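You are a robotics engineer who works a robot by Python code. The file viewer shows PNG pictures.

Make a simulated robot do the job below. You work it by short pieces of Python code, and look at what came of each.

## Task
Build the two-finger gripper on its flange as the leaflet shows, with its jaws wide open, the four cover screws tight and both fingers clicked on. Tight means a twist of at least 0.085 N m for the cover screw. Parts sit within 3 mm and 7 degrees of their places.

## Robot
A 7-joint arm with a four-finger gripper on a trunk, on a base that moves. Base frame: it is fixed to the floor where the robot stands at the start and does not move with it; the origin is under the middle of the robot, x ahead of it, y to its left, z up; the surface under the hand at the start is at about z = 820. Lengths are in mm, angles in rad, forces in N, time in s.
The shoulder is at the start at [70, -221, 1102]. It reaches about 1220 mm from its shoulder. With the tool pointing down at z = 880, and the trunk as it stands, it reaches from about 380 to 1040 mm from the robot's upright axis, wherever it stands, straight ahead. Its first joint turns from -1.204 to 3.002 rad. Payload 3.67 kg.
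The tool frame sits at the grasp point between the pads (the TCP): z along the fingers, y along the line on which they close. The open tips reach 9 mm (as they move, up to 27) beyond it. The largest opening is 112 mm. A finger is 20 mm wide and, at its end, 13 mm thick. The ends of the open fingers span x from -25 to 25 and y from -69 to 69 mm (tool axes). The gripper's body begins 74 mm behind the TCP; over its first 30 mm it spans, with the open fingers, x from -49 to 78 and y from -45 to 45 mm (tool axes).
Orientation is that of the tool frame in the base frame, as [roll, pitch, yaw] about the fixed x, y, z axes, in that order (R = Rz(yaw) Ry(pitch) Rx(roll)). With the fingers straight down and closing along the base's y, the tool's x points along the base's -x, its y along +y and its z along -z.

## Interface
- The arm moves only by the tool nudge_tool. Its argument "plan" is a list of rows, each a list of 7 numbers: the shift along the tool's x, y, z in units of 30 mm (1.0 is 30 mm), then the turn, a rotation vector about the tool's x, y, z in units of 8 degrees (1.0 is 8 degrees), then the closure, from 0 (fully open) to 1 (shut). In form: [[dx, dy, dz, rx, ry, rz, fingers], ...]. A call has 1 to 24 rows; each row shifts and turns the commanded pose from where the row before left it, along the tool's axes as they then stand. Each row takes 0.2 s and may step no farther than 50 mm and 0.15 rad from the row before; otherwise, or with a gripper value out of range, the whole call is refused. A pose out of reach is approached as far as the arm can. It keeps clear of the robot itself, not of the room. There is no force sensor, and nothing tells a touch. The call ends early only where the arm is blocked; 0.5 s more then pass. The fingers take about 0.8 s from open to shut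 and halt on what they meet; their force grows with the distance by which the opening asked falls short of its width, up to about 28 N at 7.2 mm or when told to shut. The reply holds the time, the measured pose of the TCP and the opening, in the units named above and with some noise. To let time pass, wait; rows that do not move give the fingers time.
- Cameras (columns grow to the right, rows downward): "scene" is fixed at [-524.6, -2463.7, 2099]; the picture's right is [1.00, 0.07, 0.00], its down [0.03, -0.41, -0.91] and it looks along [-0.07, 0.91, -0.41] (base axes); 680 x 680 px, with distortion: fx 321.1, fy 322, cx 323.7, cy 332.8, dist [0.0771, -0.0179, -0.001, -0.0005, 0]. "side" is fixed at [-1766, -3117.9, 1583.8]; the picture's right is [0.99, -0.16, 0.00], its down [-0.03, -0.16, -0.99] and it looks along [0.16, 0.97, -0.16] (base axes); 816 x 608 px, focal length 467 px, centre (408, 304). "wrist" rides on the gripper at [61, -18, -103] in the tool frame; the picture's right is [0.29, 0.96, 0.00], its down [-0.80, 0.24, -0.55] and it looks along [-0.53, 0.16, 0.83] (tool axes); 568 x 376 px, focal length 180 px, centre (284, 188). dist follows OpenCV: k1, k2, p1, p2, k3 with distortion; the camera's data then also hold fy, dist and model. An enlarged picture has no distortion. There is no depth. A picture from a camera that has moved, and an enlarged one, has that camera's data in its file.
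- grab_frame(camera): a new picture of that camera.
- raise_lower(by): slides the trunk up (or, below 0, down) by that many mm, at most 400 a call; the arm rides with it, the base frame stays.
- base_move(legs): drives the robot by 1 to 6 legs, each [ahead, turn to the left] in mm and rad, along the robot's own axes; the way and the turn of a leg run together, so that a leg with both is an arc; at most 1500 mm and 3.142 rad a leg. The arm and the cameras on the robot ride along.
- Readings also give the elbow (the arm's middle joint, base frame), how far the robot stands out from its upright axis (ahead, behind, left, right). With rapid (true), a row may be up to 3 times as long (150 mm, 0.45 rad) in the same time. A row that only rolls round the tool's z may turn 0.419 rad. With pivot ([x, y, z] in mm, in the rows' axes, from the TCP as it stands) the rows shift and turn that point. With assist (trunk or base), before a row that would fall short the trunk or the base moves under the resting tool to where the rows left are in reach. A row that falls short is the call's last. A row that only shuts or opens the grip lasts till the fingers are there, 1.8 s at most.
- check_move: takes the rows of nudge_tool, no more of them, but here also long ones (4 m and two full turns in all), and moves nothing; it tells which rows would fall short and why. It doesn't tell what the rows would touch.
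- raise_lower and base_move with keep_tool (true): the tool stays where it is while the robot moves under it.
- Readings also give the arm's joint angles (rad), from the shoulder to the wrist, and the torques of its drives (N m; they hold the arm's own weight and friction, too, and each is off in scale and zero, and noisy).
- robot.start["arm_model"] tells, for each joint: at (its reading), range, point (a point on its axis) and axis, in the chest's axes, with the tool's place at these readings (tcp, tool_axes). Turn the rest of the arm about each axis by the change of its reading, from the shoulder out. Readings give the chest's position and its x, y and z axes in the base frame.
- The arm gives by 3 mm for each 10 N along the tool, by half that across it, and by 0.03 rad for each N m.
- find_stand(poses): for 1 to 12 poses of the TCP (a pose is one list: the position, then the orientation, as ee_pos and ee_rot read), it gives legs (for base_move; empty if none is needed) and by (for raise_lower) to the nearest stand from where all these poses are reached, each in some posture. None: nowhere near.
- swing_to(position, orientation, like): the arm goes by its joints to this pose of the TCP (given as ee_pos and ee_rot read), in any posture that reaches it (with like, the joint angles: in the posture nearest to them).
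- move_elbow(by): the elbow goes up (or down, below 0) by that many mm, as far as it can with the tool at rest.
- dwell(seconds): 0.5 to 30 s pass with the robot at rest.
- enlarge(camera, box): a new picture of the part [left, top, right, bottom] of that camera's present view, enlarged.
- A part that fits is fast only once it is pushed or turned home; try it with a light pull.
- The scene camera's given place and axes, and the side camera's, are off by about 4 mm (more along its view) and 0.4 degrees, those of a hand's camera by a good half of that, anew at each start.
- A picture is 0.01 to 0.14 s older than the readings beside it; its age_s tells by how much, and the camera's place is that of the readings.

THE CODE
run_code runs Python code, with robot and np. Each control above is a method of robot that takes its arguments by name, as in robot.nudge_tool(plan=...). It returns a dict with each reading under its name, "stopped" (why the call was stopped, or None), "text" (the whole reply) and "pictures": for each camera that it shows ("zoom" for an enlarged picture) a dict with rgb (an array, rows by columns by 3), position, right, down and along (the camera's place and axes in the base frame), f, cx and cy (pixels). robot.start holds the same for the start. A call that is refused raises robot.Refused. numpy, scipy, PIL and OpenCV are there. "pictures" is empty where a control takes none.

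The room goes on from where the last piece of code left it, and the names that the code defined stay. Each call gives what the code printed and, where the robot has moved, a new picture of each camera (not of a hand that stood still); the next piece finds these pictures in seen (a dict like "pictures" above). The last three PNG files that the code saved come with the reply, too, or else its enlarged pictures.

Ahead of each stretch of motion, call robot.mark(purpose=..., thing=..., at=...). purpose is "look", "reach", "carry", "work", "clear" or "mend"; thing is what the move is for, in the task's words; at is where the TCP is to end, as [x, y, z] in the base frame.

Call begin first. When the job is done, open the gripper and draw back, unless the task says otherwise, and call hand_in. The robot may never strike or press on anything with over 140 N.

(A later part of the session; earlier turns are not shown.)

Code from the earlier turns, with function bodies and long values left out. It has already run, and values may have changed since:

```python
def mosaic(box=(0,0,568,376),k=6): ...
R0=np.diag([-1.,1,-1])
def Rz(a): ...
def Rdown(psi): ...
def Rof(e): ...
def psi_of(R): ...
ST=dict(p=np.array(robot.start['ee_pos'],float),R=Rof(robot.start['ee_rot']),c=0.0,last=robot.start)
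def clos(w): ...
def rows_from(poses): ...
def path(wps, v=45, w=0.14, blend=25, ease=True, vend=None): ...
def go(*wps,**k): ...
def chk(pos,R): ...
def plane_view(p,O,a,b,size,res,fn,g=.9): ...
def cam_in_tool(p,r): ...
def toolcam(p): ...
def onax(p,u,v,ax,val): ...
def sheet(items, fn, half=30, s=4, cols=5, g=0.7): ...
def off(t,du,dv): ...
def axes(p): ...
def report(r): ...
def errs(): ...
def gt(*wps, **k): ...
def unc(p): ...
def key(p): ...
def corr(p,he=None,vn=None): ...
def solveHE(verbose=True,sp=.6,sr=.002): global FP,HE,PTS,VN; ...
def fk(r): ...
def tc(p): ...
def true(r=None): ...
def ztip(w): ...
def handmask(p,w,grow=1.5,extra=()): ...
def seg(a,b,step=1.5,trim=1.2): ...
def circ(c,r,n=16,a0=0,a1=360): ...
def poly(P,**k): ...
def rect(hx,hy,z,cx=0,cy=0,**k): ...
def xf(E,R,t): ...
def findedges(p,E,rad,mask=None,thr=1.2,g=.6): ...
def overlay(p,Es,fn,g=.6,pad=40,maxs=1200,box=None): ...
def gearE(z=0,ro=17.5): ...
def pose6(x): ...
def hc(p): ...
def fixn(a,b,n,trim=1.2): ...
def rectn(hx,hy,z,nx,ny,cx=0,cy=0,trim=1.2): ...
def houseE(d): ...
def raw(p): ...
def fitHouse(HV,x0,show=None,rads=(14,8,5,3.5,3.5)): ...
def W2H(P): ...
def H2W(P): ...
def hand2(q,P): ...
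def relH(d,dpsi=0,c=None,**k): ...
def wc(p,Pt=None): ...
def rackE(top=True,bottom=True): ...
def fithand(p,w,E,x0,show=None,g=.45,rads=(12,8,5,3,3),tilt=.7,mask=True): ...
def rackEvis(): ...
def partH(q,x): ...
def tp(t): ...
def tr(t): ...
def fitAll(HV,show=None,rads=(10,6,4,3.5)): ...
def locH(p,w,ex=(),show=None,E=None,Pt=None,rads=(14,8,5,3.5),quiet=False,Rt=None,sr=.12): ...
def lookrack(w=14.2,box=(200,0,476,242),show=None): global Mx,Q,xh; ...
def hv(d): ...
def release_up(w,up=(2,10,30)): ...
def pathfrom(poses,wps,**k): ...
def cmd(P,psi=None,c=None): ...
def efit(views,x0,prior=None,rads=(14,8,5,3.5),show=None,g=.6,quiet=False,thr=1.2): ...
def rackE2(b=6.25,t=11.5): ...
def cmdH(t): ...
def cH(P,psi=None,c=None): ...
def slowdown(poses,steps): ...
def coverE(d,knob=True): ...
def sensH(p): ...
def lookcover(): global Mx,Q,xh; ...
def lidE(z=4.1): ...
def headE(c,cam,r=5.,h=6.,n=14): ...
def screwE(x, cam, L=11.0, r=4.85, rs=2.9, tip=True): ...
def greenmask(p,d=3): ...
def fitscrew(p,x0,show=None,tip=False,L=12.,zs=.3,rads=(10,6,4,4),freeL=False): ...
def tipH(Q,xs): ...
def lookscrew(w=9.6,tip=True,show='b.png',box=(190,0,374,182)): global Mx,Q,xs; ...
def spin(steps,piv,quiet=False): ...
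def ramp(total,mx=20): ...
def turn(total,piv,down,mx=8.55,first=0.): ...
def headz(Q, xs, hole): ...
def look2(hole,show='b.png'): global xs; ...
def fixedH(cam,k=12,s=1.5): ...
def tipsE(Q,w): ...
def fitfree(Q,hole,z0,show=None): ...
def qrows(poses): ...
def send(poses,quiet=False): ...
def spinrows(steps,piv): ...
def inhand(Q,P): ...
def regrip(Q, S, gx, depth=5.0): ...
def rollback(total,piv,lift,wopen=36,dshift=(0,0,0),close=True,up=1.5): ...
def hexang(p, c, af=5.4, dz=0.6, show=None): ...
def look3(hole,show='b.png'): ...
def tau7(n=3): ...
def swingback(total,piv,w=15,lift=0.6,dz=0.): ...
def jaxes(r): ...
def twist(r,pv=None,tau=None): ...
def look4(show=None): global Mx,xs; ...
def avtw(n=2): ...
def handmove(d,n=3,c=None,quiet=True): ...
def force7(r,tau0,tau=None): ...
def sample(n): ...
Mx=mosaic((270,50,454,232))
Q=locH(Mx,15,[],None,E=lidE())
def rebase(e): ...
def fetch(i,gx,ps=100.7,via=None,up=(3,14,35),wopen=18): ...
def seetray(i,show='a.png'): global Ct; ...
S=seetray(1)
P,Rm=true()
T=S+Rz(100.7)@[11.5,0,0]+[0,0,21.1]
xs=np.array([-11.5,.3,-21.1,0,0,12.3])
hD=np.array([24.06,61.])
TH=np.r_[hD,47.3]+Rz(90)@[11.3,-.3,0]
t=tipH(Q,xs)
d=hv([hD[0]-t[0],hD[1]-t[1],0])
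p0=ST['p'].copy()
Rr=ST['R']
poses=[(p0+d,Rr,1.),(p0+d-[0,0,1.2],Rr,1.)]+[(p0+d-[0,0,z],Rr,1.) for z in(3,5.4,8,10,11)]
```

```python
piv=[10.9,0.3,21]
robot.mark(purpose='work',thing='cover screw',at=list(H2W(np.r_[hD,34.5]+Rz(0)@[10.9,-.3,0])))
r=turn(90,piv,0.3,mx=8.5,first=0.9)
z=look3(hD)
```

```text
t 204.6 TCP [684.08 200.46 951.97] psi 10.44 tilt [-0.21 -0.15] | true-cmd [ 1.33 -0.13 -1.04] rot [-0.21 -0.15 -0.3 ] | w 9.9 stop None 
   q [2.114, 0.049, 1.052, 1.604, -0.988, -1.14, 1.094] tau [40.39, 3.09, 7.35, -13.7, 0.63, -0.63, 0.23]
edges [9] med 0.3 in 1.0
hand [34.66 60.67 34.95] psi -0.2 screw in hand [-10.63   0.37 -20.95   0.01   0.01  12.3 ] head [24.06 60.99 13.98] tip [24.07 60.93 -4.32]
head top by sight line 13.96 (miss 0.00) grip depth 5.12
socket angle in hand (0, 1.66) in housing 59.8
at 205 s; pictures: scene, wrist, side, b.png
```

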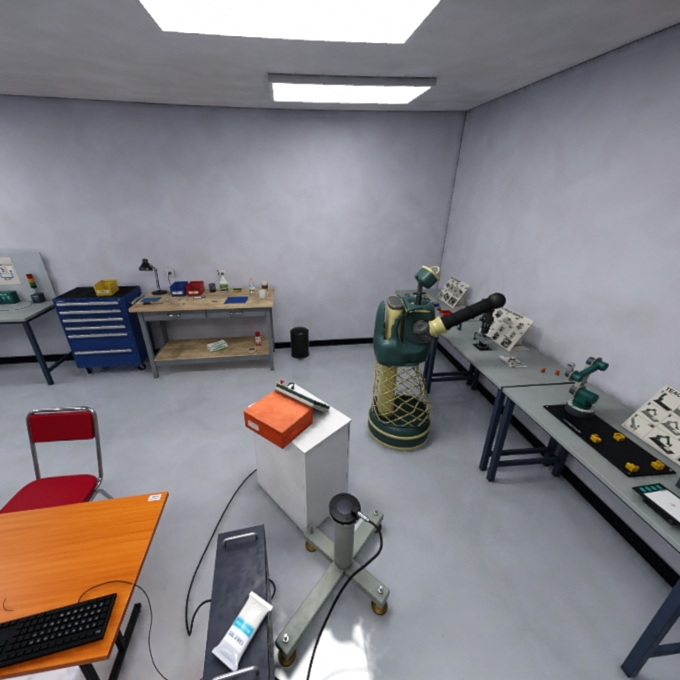

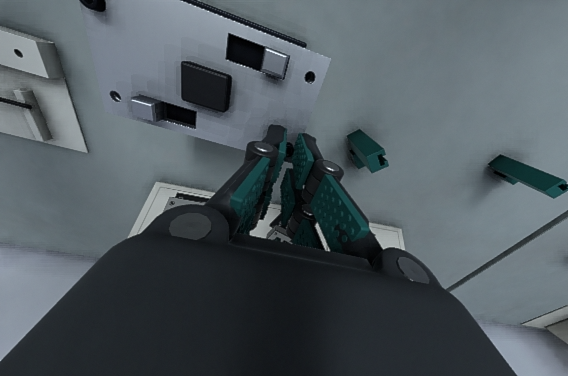

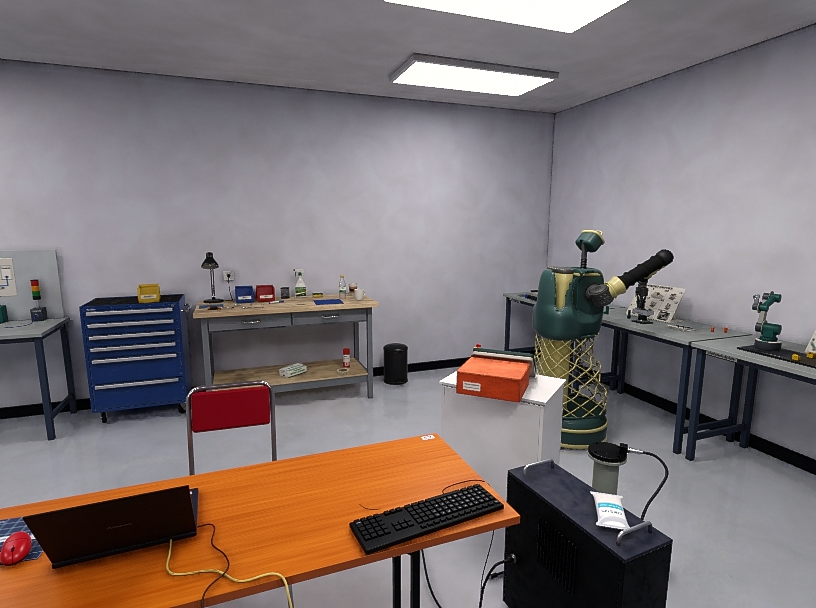

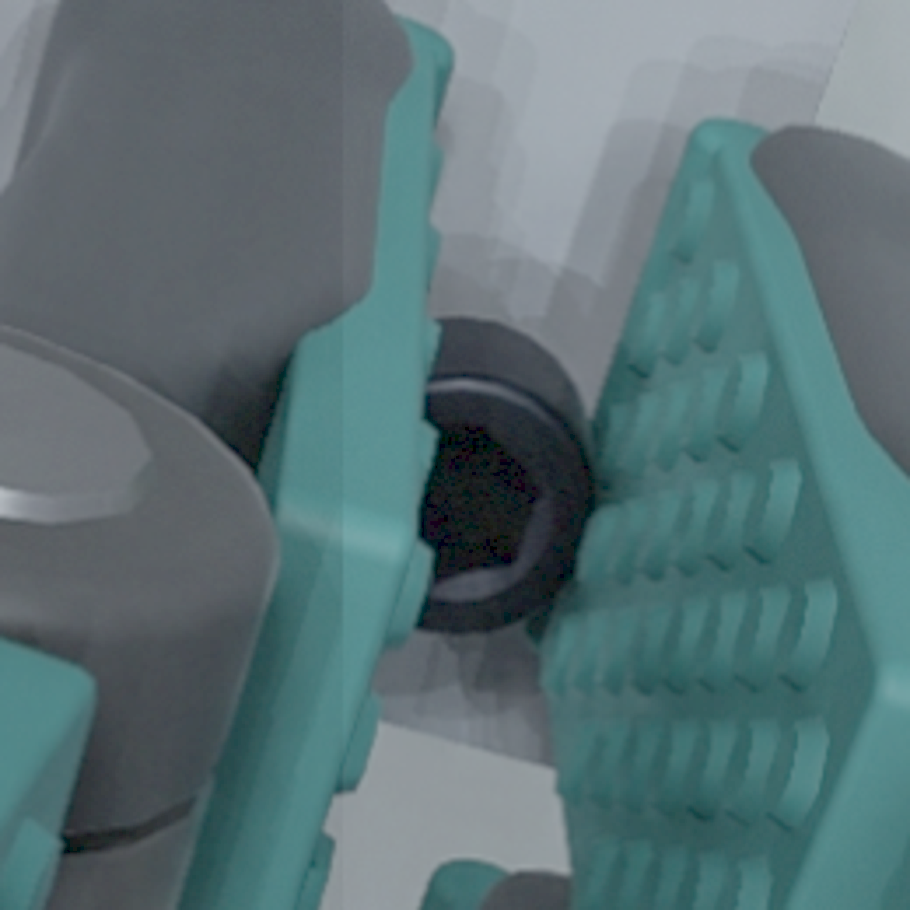

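```python
MF0=wc(mosaic((330,115,568,215)))
def hposes(offs,c):
    p0=ST['p'].copy();Rr=ST['R']
    return [(p0+Rr@R0@np.array(o,float),Rr,c) for o in offs]
def rollcycles(n,L,s,x0=0,y0=0,z=0):
    o=[]
    for k in range(n):
        o+=[(x0,y0-s,z),(x0+L*.5,y0-s,z),(x0+L,y0-s,z),(x0+L,y0+s,z),(x0+L*.5,y0+s,z),(x0,y0+s,z)]
    return o+[(x0,y0,z)]
def lookfree(hole,z0,w,show='b.png'):
    global Q,Mx
    Mx=mosaic((100,0,376,182));Q=locH(Mx,w,[[(x,y,z) for x in(5,25) for y in(-6,6) for z in(20,42)]],E=lidE(),quiet=True)
    x=fitfree(Q,hole,z0,show);a=hexang(Q,x)
    print('hand',Q['Pt'],'psi %.1f'%psi_of(Q['Rt']),'head',x,'in hand',inhand(Q,x),'socket',a);return x
robot.mark(purpose='work',thing='cover screw',at=list(H2W(np.r_[hD,33]+Rz(0)@[10.9,-.3,0])))
o=[(0,0,0),(-.5,0,-1.2)]+rollcycles(2,12,4.6,x0=-1,z=-1.2)
r=send(hposes(o,clos(15)))
x=lookfree(hD,13,15)
```

```text
t 208.2 TCP [682.92 199.92 950.19] psi 10.38 tilt [-0.21 -0.12] | true-cmd [ 1.05 -0.5  -1.62] rot [-0.21 -0.13 -0.35] | w 14.5 stop None 
   q [2.112, 0.051, 1.054, 1.609, -0.991, -1.14, 1.1] tau [41.83, 4.01, 8.72, -16.68, -0.01, -0.03, 0.23]
edges [30] med 0.28 in 1.0
hand [33.51 60.42 32.54] psi -0.2 head [24.04 61.01 13.59] in hand [ -9.49   0.63 -18.93] socket (20, 1.5)
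at 208 s; pictures: scene, wrist, side, b.png
```

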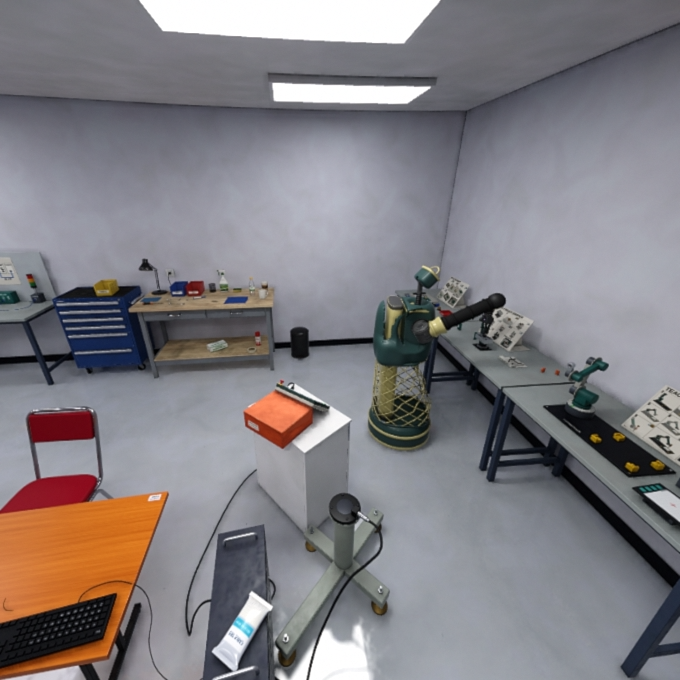

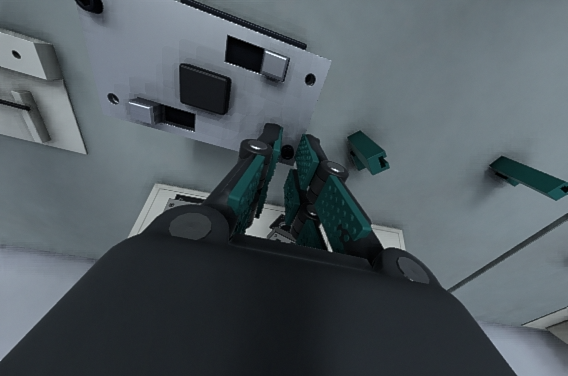

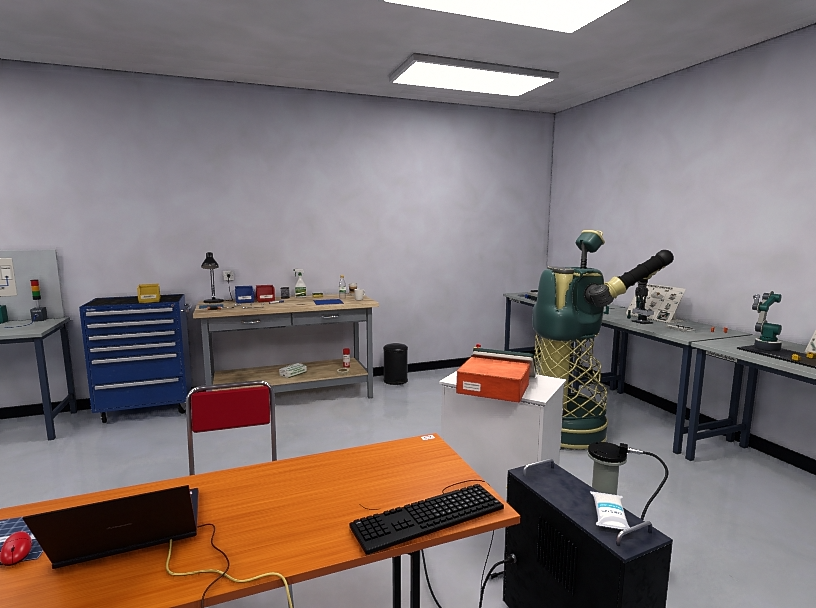

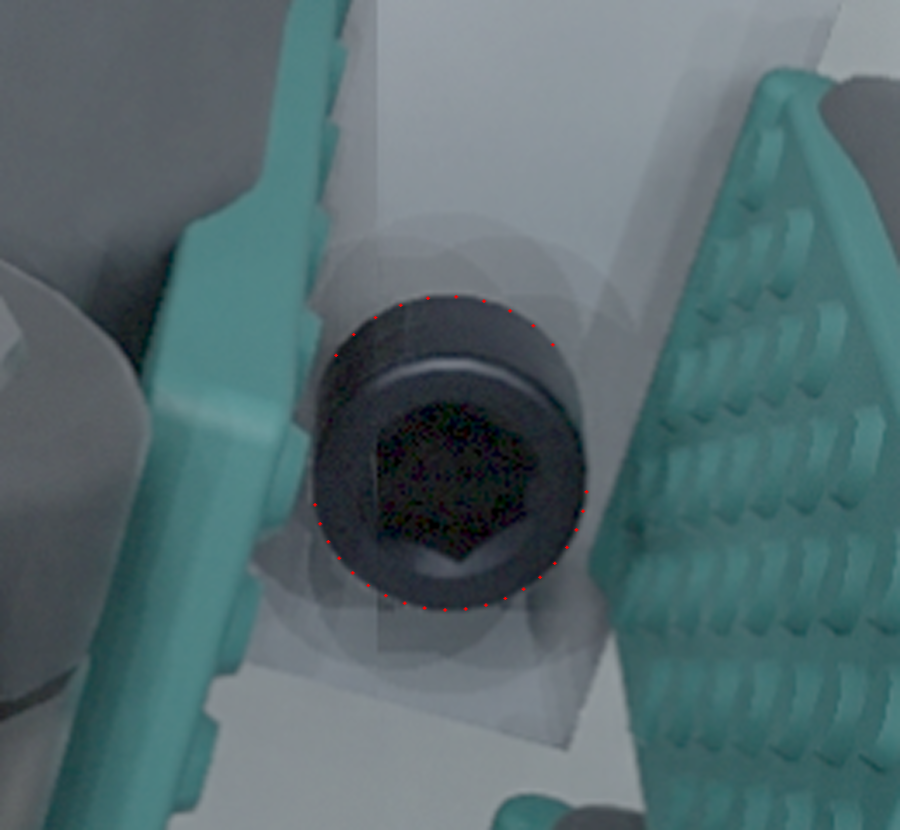

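```python
o=rollcycles(4,12,4.6,y0=.3)
r=send(hposes(o,clos(15)))
x=lookfree(hD,11.5,15)
```

```text
t 213.8 TCP [681.08 199.85 950.38] psi 10.82 tilt [-0.08 -0.1 ] | true-cmd [-0.73 -0.87 -1.43] rot [-0.08 -0.1   0.09] | w 14.3 stop None 
   q [2.117, 0.049, 1.049, 1.611, -0.984, -1.133, 1.091] tau [42.15, 4.23, 8.35, -16.87, -0.04, -0.2, 0.22]
edges [26] med 0.25 in 1.0
hand [32.12 61.1  33.17] psi 0.3 head [24.04 61.01 12.6 ] in hand [ -8.11  -0.01 -20.56] socket (40, 1.47)
at 214 s; pictures: scene, wrist, side, b.png
```

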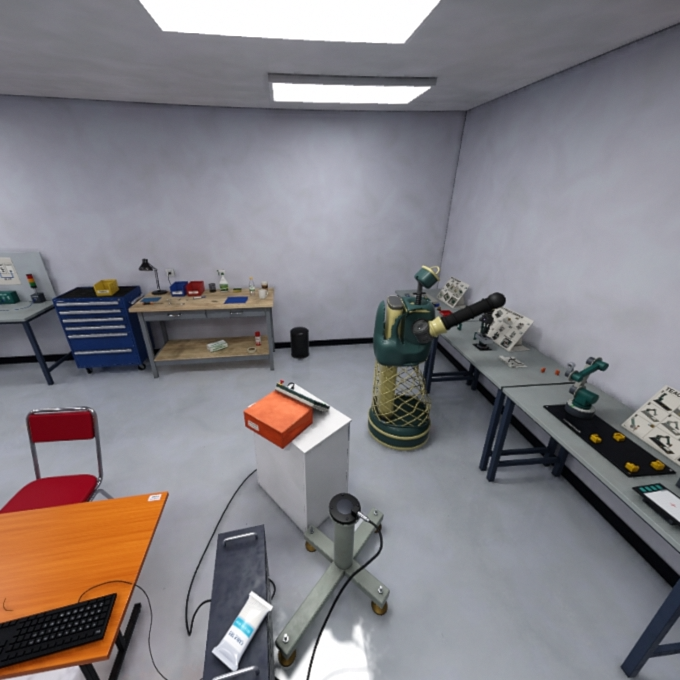

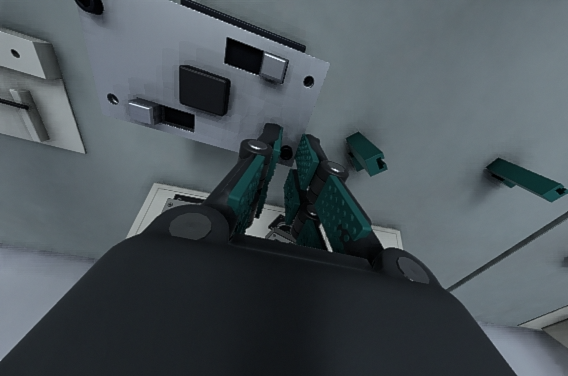

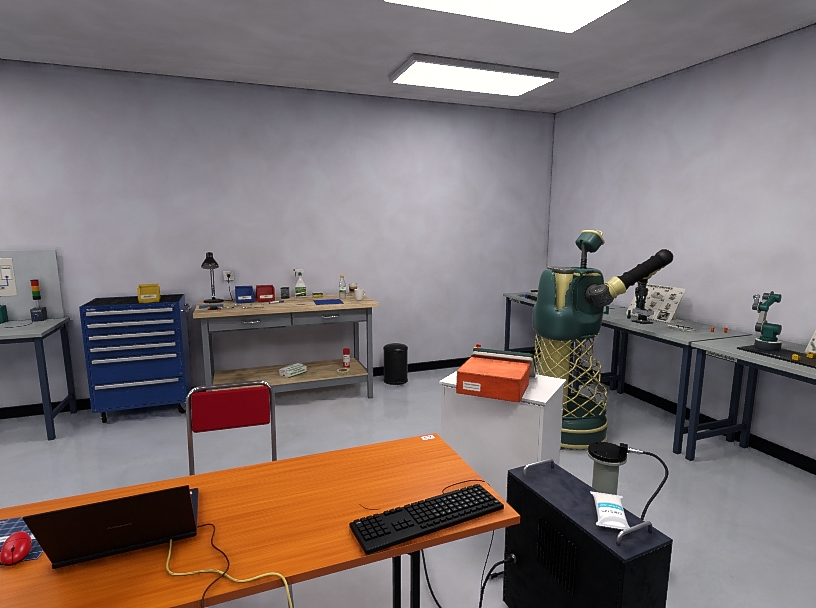

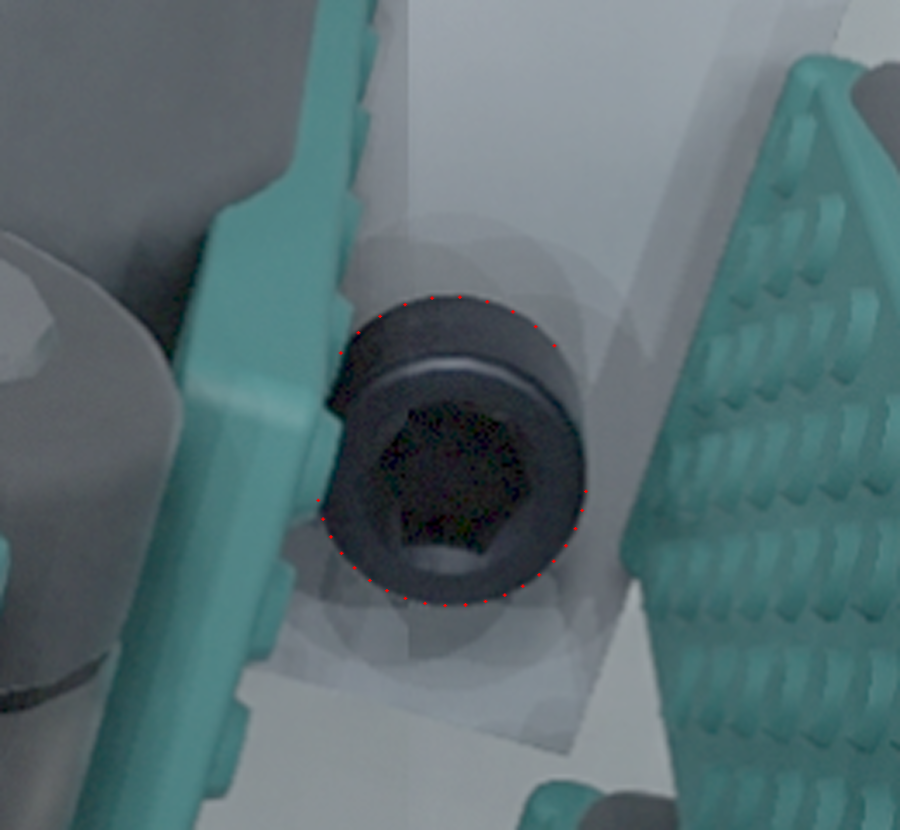

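```python
o=rollcycles(4,13,5.9,x0=.3,y0=-.3,z=-.6)[:-1]
o=o[:-1]+[(1.5,4.5,-.6),(1.5,-.3,-.6)]
r=send(hposes(o[:12],clos(15))+hposes(o[12:],clos(15)))
x=lookfree(hD,10.5,15)
```

```text
t 219.5 TCP [684.08 200.54 949.17] psi 10.89 tilt [-0.13 -0.07] | true-cmd [ 0.74 -0.17 -2.05] rot [-0.13 -0.07  0.15] | w 14.2 stop None 
   q [2.11, 0.049, 1.052, 1.604, -0.99, -1.14, 1.087] tau [40.78, 3.7, 7.92, -15.05, 0.26, -0.36, 0.19]
edges [28] med 0.28 in 1.0
hand [34.88 60.92 32.43] psi 0.3 head [24.03 61.04 11.08] in hand [-10.86   0.24 -21.34] socket (51, 1.49)
at 220 s; pictures: scene, wrist, side, b.png
```

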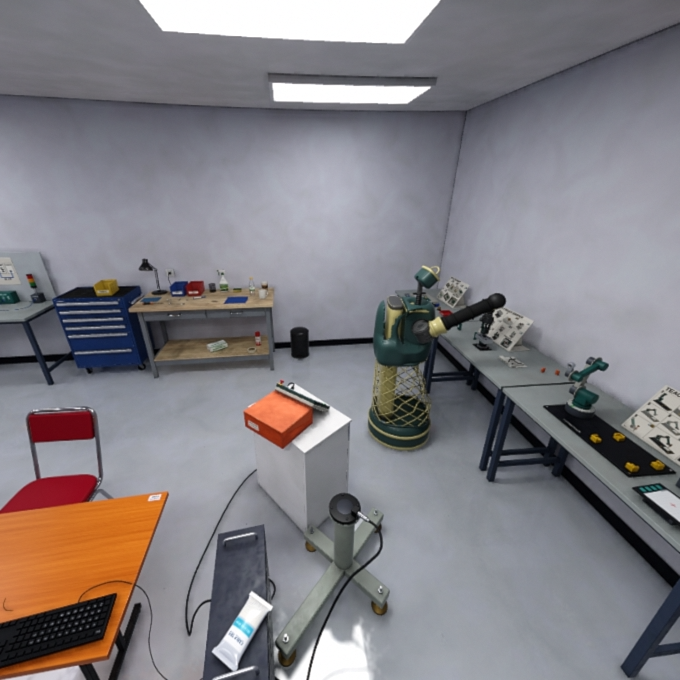

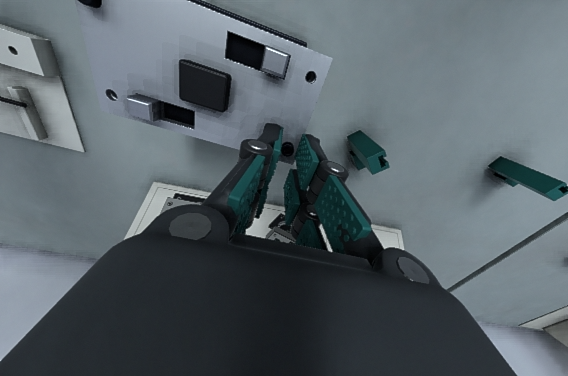

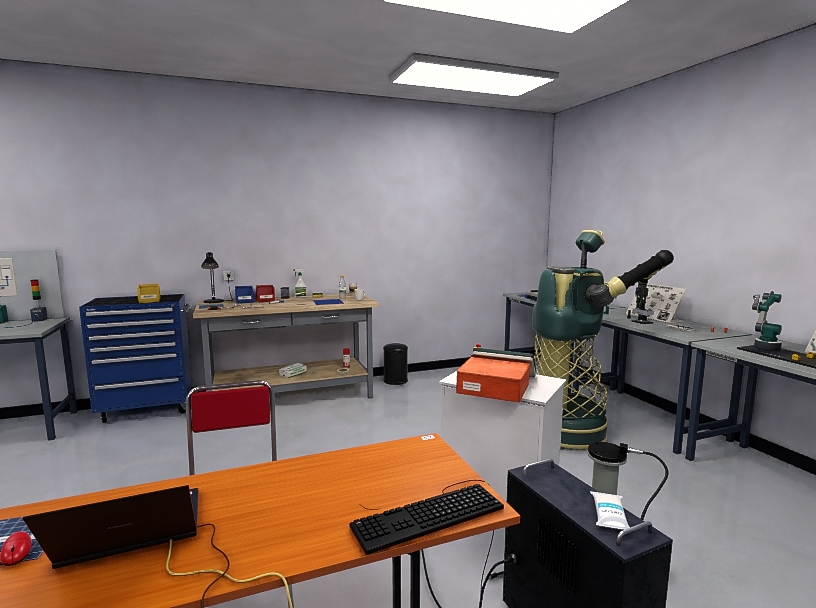

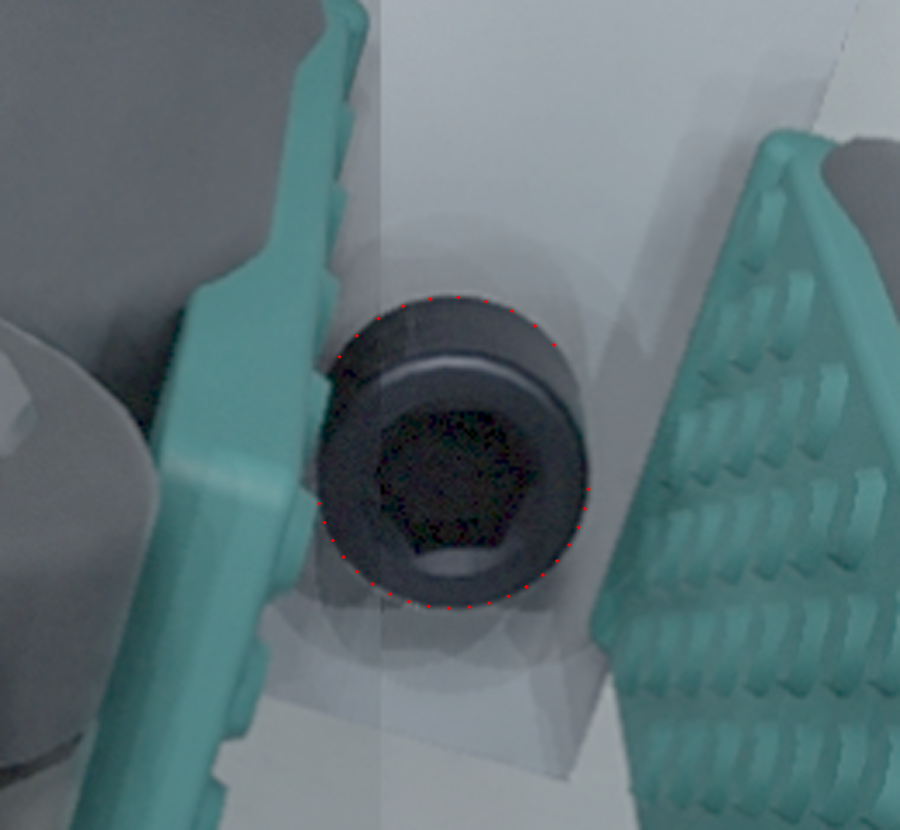

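```python
o=rollcycles(4,13,6.7,x0=-1.5,y0=0,z=-.6)[:-1]
o=o[:-1]+[(0,5,-.6),(0,0,-.6)]
r=send(hposes(o,clos(15)))
x=lookfree(hD,9.6,15)
```

```text
t 225.3 TCP [683.22 201.52 949.  ] psi 10.97 tilt [-0.23 -0.08] | true-cmd [-0.12  0.82 -1.62] rot [-0.23 -0.08  0.23] | w 14.5 stop None 
   q [2.11, 0.045, 1.052, 1.604, -0.99, -1.14, 1.089] tau [40.61, 3.77, 7.47, -14.29, 0.33, -0.34, 0.24]
edges [22] med 0.21 in 1.0
hand [34.32 62.39 32.45] psi 0.4 head [24.04 61.03  9.56] in hand [-10.31  -1.19 -22.89] socket (35, 1.36)
at 225 s; pictures: scene, wrist, side, b.png
```

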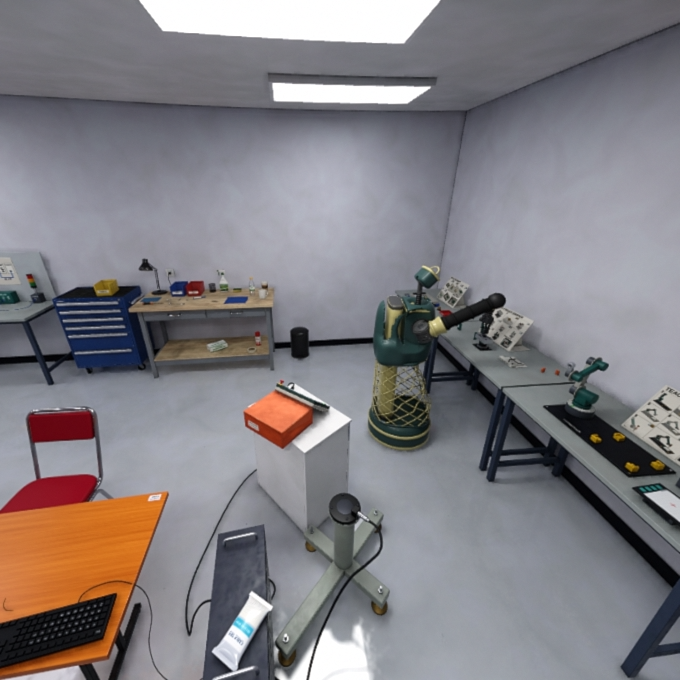

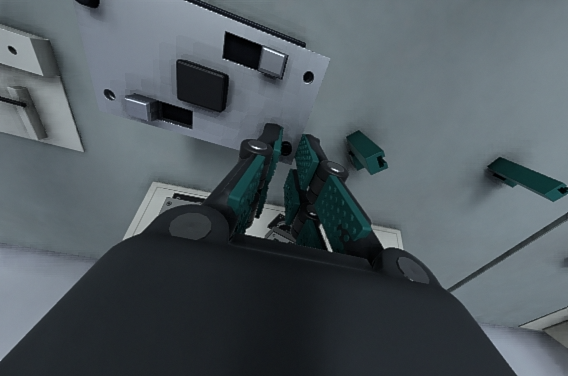

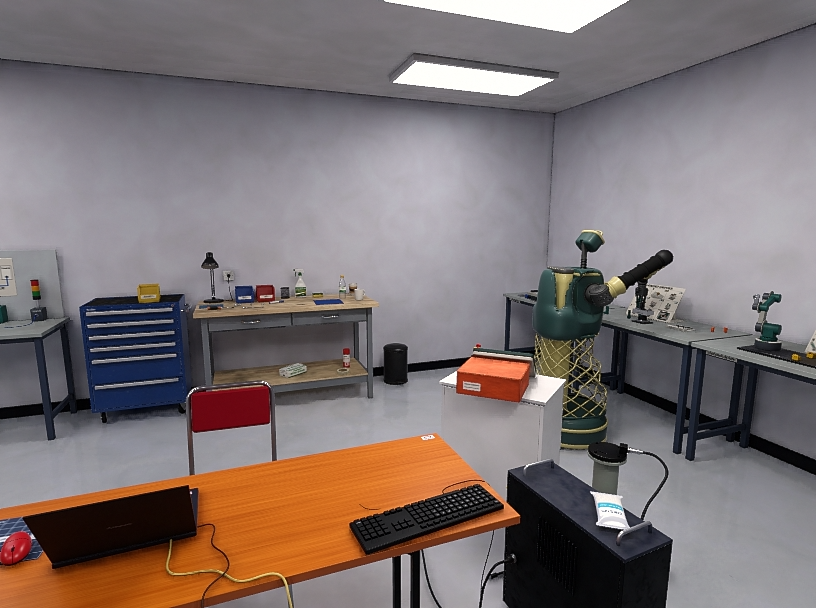

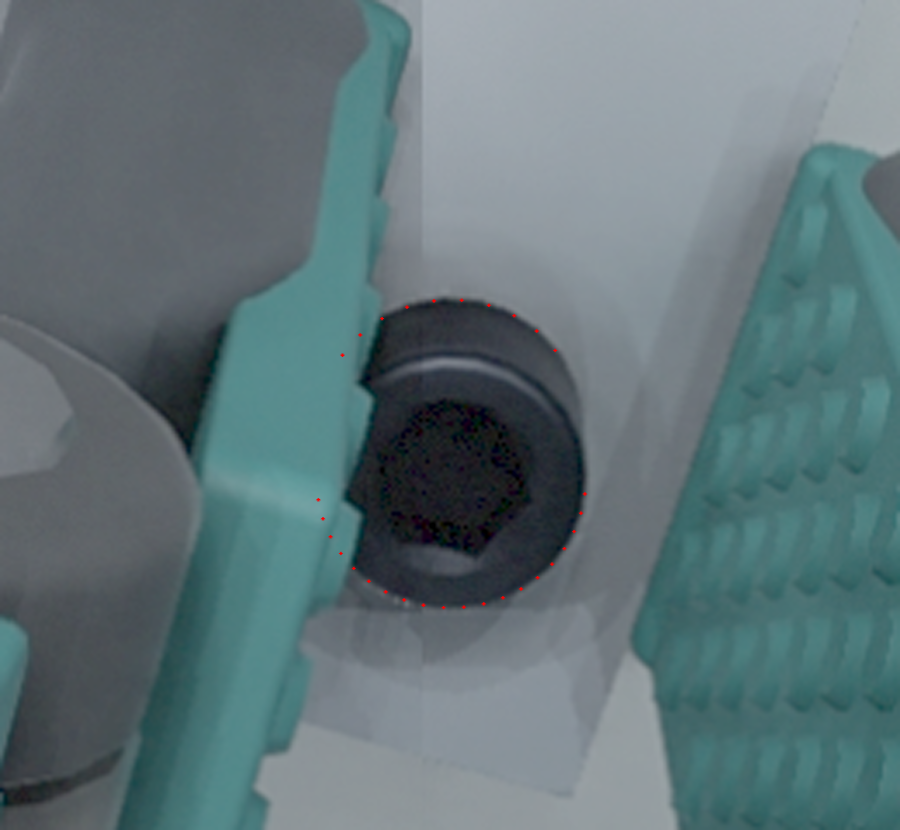

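```python
robot.mark(purpose='work',thing='cover screw',at=list(H2W(np.r_[hD,31.2]+Rz(-100)@[11,-.3,0])))
r=regrip(Q,x,11,4.4)
xs=np.array([-11,.3,-21.7,0,0,12.3]);look2(hD);a0=look4()
piv=[-xs[0],0.3,21]
r=turn(38,piv,0,mx=8.5);a1=look4()
r=turn(36,piv,0,mx=8.5);a2=look4('a.png')
```

```text
screw in hand [-10.31  -1.19 -22.89] shift [ 0.69 -1.49 -1.19]
t 226.5 TCP [683.83 199.98 949.39] psi 10.88 tilt [-0.01  0.16] | true-cmd [-0.38  0.63 -0.02] rot [-0.01  0.16  0.14] | w 10.0 stop None 
   q [2.108, 0.049, 1.052, 1.604, -0.986, -1.138, 1.086] tau [39.3, 3.98, 5.73, -14.96, -0.52, -0.98, 0.29]
edges [8] med 0.2 in 1.0
hand [34.41 60.62 32.43] psi 0.2 screw in hand [-10.73   0.19 -21.73  -0.02  -0.01  12.3 ] head [23.6  60.8  10.74] tip [23.54 60.81 -7.56]
head top by sight line 9.50 (miss 0.03) grip depth 3.16
edges [8] med 0.14 in 1.0
   screw x -10.71 socket in hand (35, 1.69) force [ 0.98 -4.39] twist 0.13
t 228.2 TCP [682.16 193.57 949.35] psi -27.33 tilt [0.11 0.07] | true-cmd [-0.86  1.09 -0.06] rot [ 0.11  0.07 -0.07] | w 10.0 stop None 
   q [2.192, 0.012, 0.949, 1.618, -0.871, -1.052, 1.686] tau [38.74, 5.81, 4.29, -16.26, -0.79, -0.27, 0.26]
edges [10] med 0.14 in 1.0
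   screw x -10.75 socket in hand (36, 1.49) force [ 2.95 -2.21] twist 0.06
t 229.7 TCP [677.72 188.37 948.9 ] psi -63.24 tilt [ 0.31 -0.12] | true-cmd [-0.46  0.43 -0.52] rot [ 0.31 -0.12  0.02] | w 8.8 stop None 
   q [2.274, -0.037, 0.852, 1.642, -0.742, -0.965, 2.236] tau [38.64, 6.64, 3.24, -17.38, -0.47, -0.85, 0.14]
edges [8] med 0.11 in 1.0
   screw x -11.62 socket in hand (1, 1.73) force [ 0.23 -3.84] twist -0.05
at 230 s; pictures: scene, wrist, side, b.png, a.png
```

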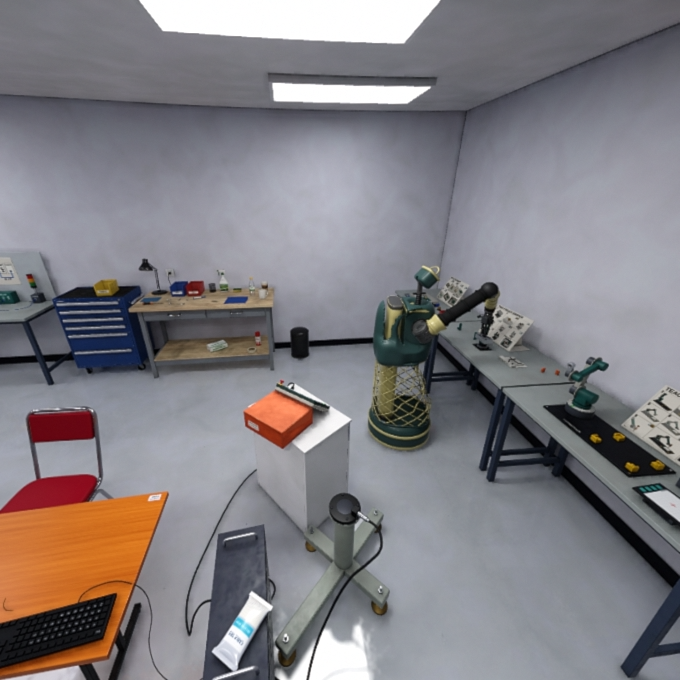

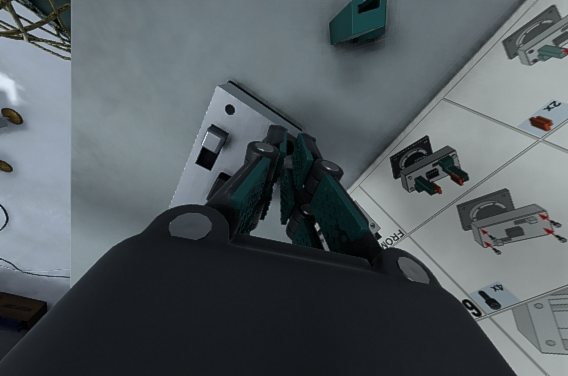

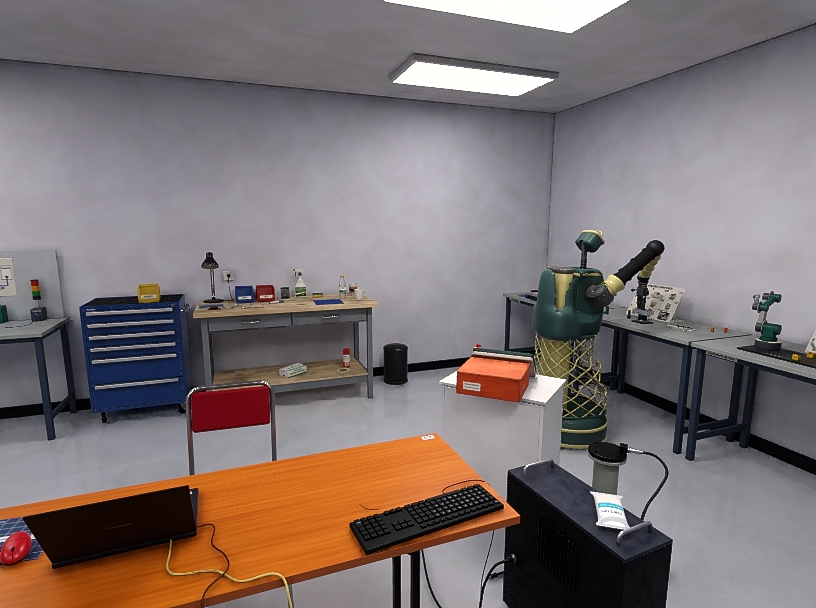

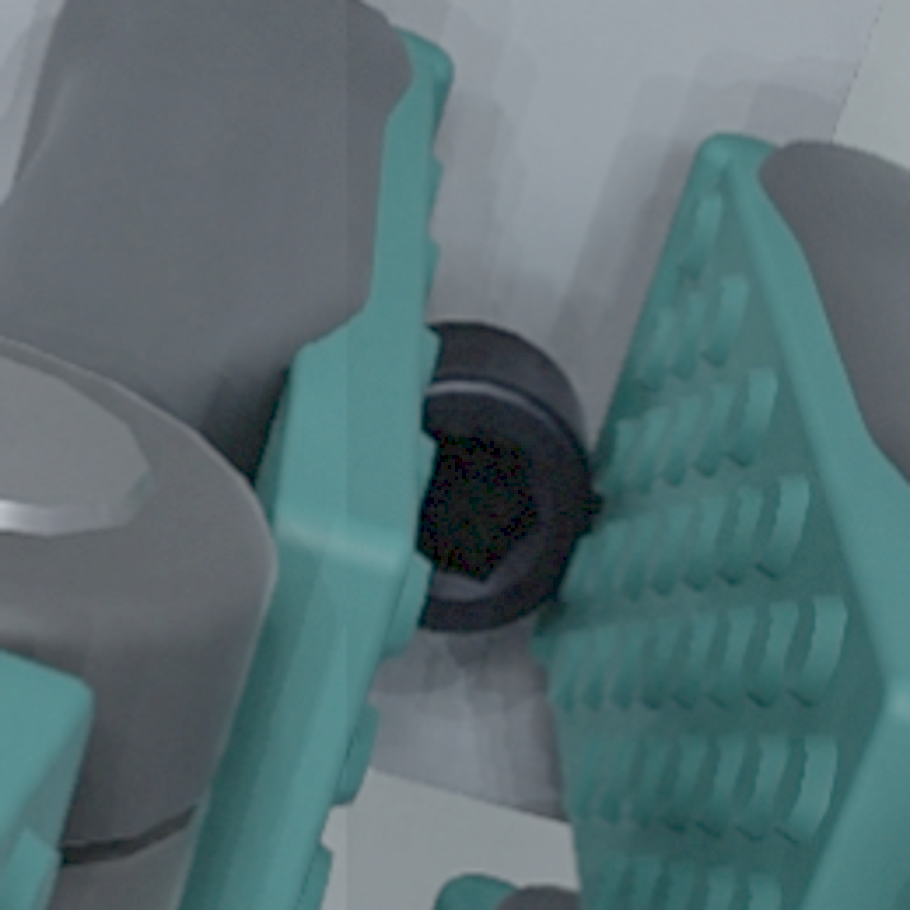

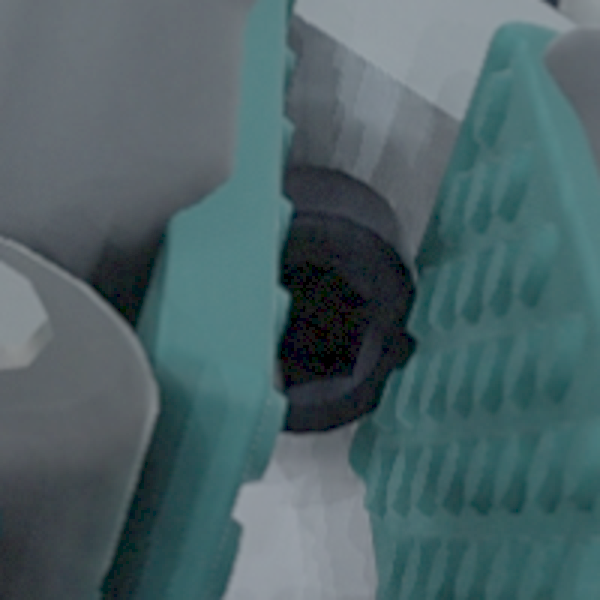

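```python
MF1=wc(mosaic((300,0,420,70)))
r=turn(38,[11.3,.3,21],0,mx=8.5);a3=look4('a.png')
MF2=wc(mosaic((190,0,400,124)))
```

```text
t 231.2 TCP [670.47 187.02 947.88] psi -101.20 tilt [0.2  0.03] | true-cmd [-0.39 -0.13 -1.53] rot [0.2  0.03 0.06] | w 8.8 stop None 
   q [2.377, -0.127, 0.73, 1.662, -0.534, -0.874, 2.765] tau [36.73, 8.43, 1.15, -19.28, -0.32, -0.35, 0.3]
edges [8] med 0.12 in 0.88
   screw x -11.65 socket in hand (1, 1.69) force [ 0.69 -2.04] twist 0.08
at 231 s; pictures: scene, wrist, side, a.png
```

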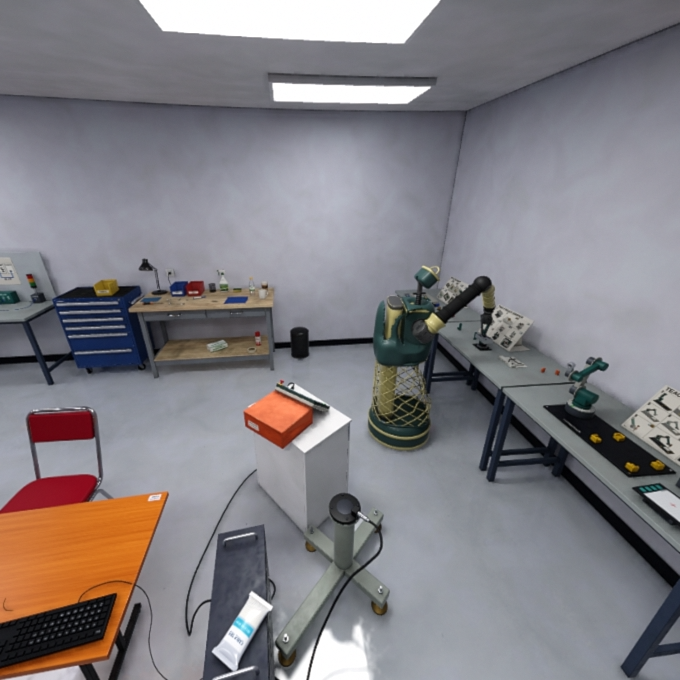

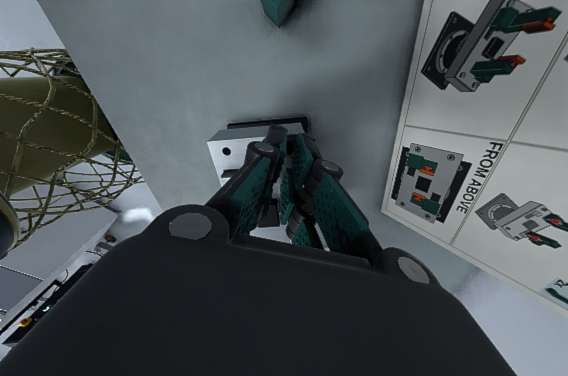

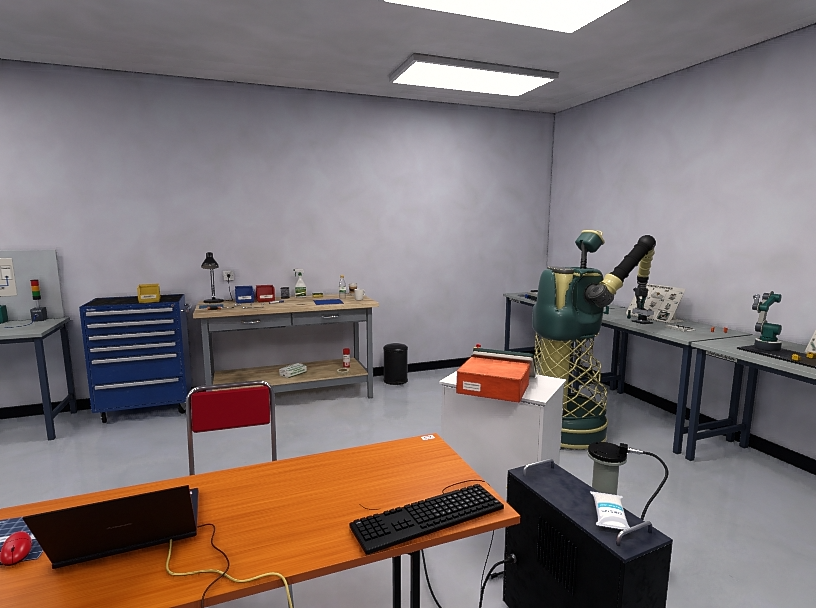

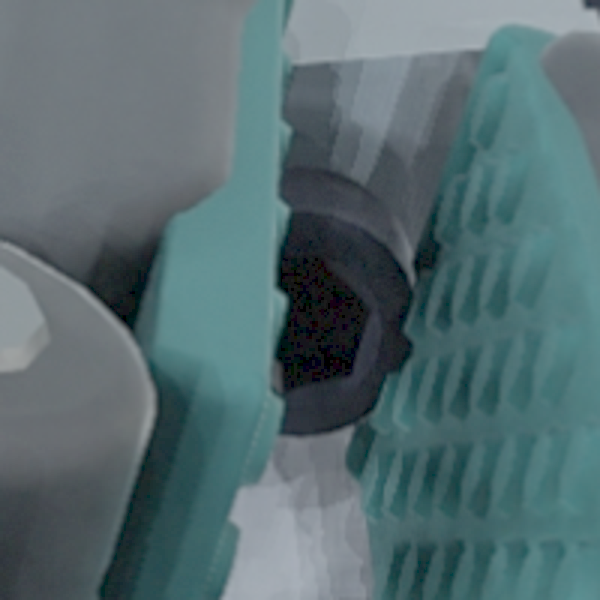

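```python
def rollback2(total,gx,gx2,lift=0.,w=20,up=1.5,dshift=(0,0,0)):
    p,R=ST['p'].copy(),ST['R'].copy()
    P=p+R@np.array([gx,.3,0])+np.array(dshift,float);Rn=R@Rz(-total);pn=P-Rn@np.array([gx2,.3,0])+[0,0,lift]
    c=clos(w);pc=P+[0,0,lift+up]
    poses=[(p+[0,0,.8],R,clos(w-3)),((p+[0,0,up]+pc)/2,R@Rz(-3),c),(pc,R@Rz(-10),c)]
    a=10+np.cumsum(ramp(total-10-9,23.5))
    poses+=[(pc,R@Rz(-t),c) for t in a]
    poses+=[((pc+2*pn)/3+[0,0,.5],R@Rz(-(total-2)),c),(pn,Rn,clos(w-4))]
    return poses
robot.mark(purpose='work',thing='cover screw',at=list(H2W(np.r_[hD,31.2]+Rz(110)@[11,-.3,0])))
r=send(rollback2(222,11.6,11.5,lift=1.2))
x=lookfree(hD,9.4,16)
```

```text
t 235.2 TCP [668.63 208.35 948.47] psi 121.05 tilt [-0.16  0.03] | true-cmd [ 0.96 -0.18 -2.15] rot [-0.16  0.03  0.31] | w 16.4 stop None 
   q [1.925, 0.12, 1.29, 1.627, -1.223, -1.333, -0.698] tau [42.44, 0.34, 9.9, -12.26, 0.1, 0.06, 0.26]
edges [30] med 0.49 in 0.97
hand [22.08 71.   31.89] psi 110.3 head [23.94 60.88  9.73] in hand [-10.1    1.72 -22.18] socket (18, 1.14)
at 235 s; pictures: scene, wrist, side, b.png
```

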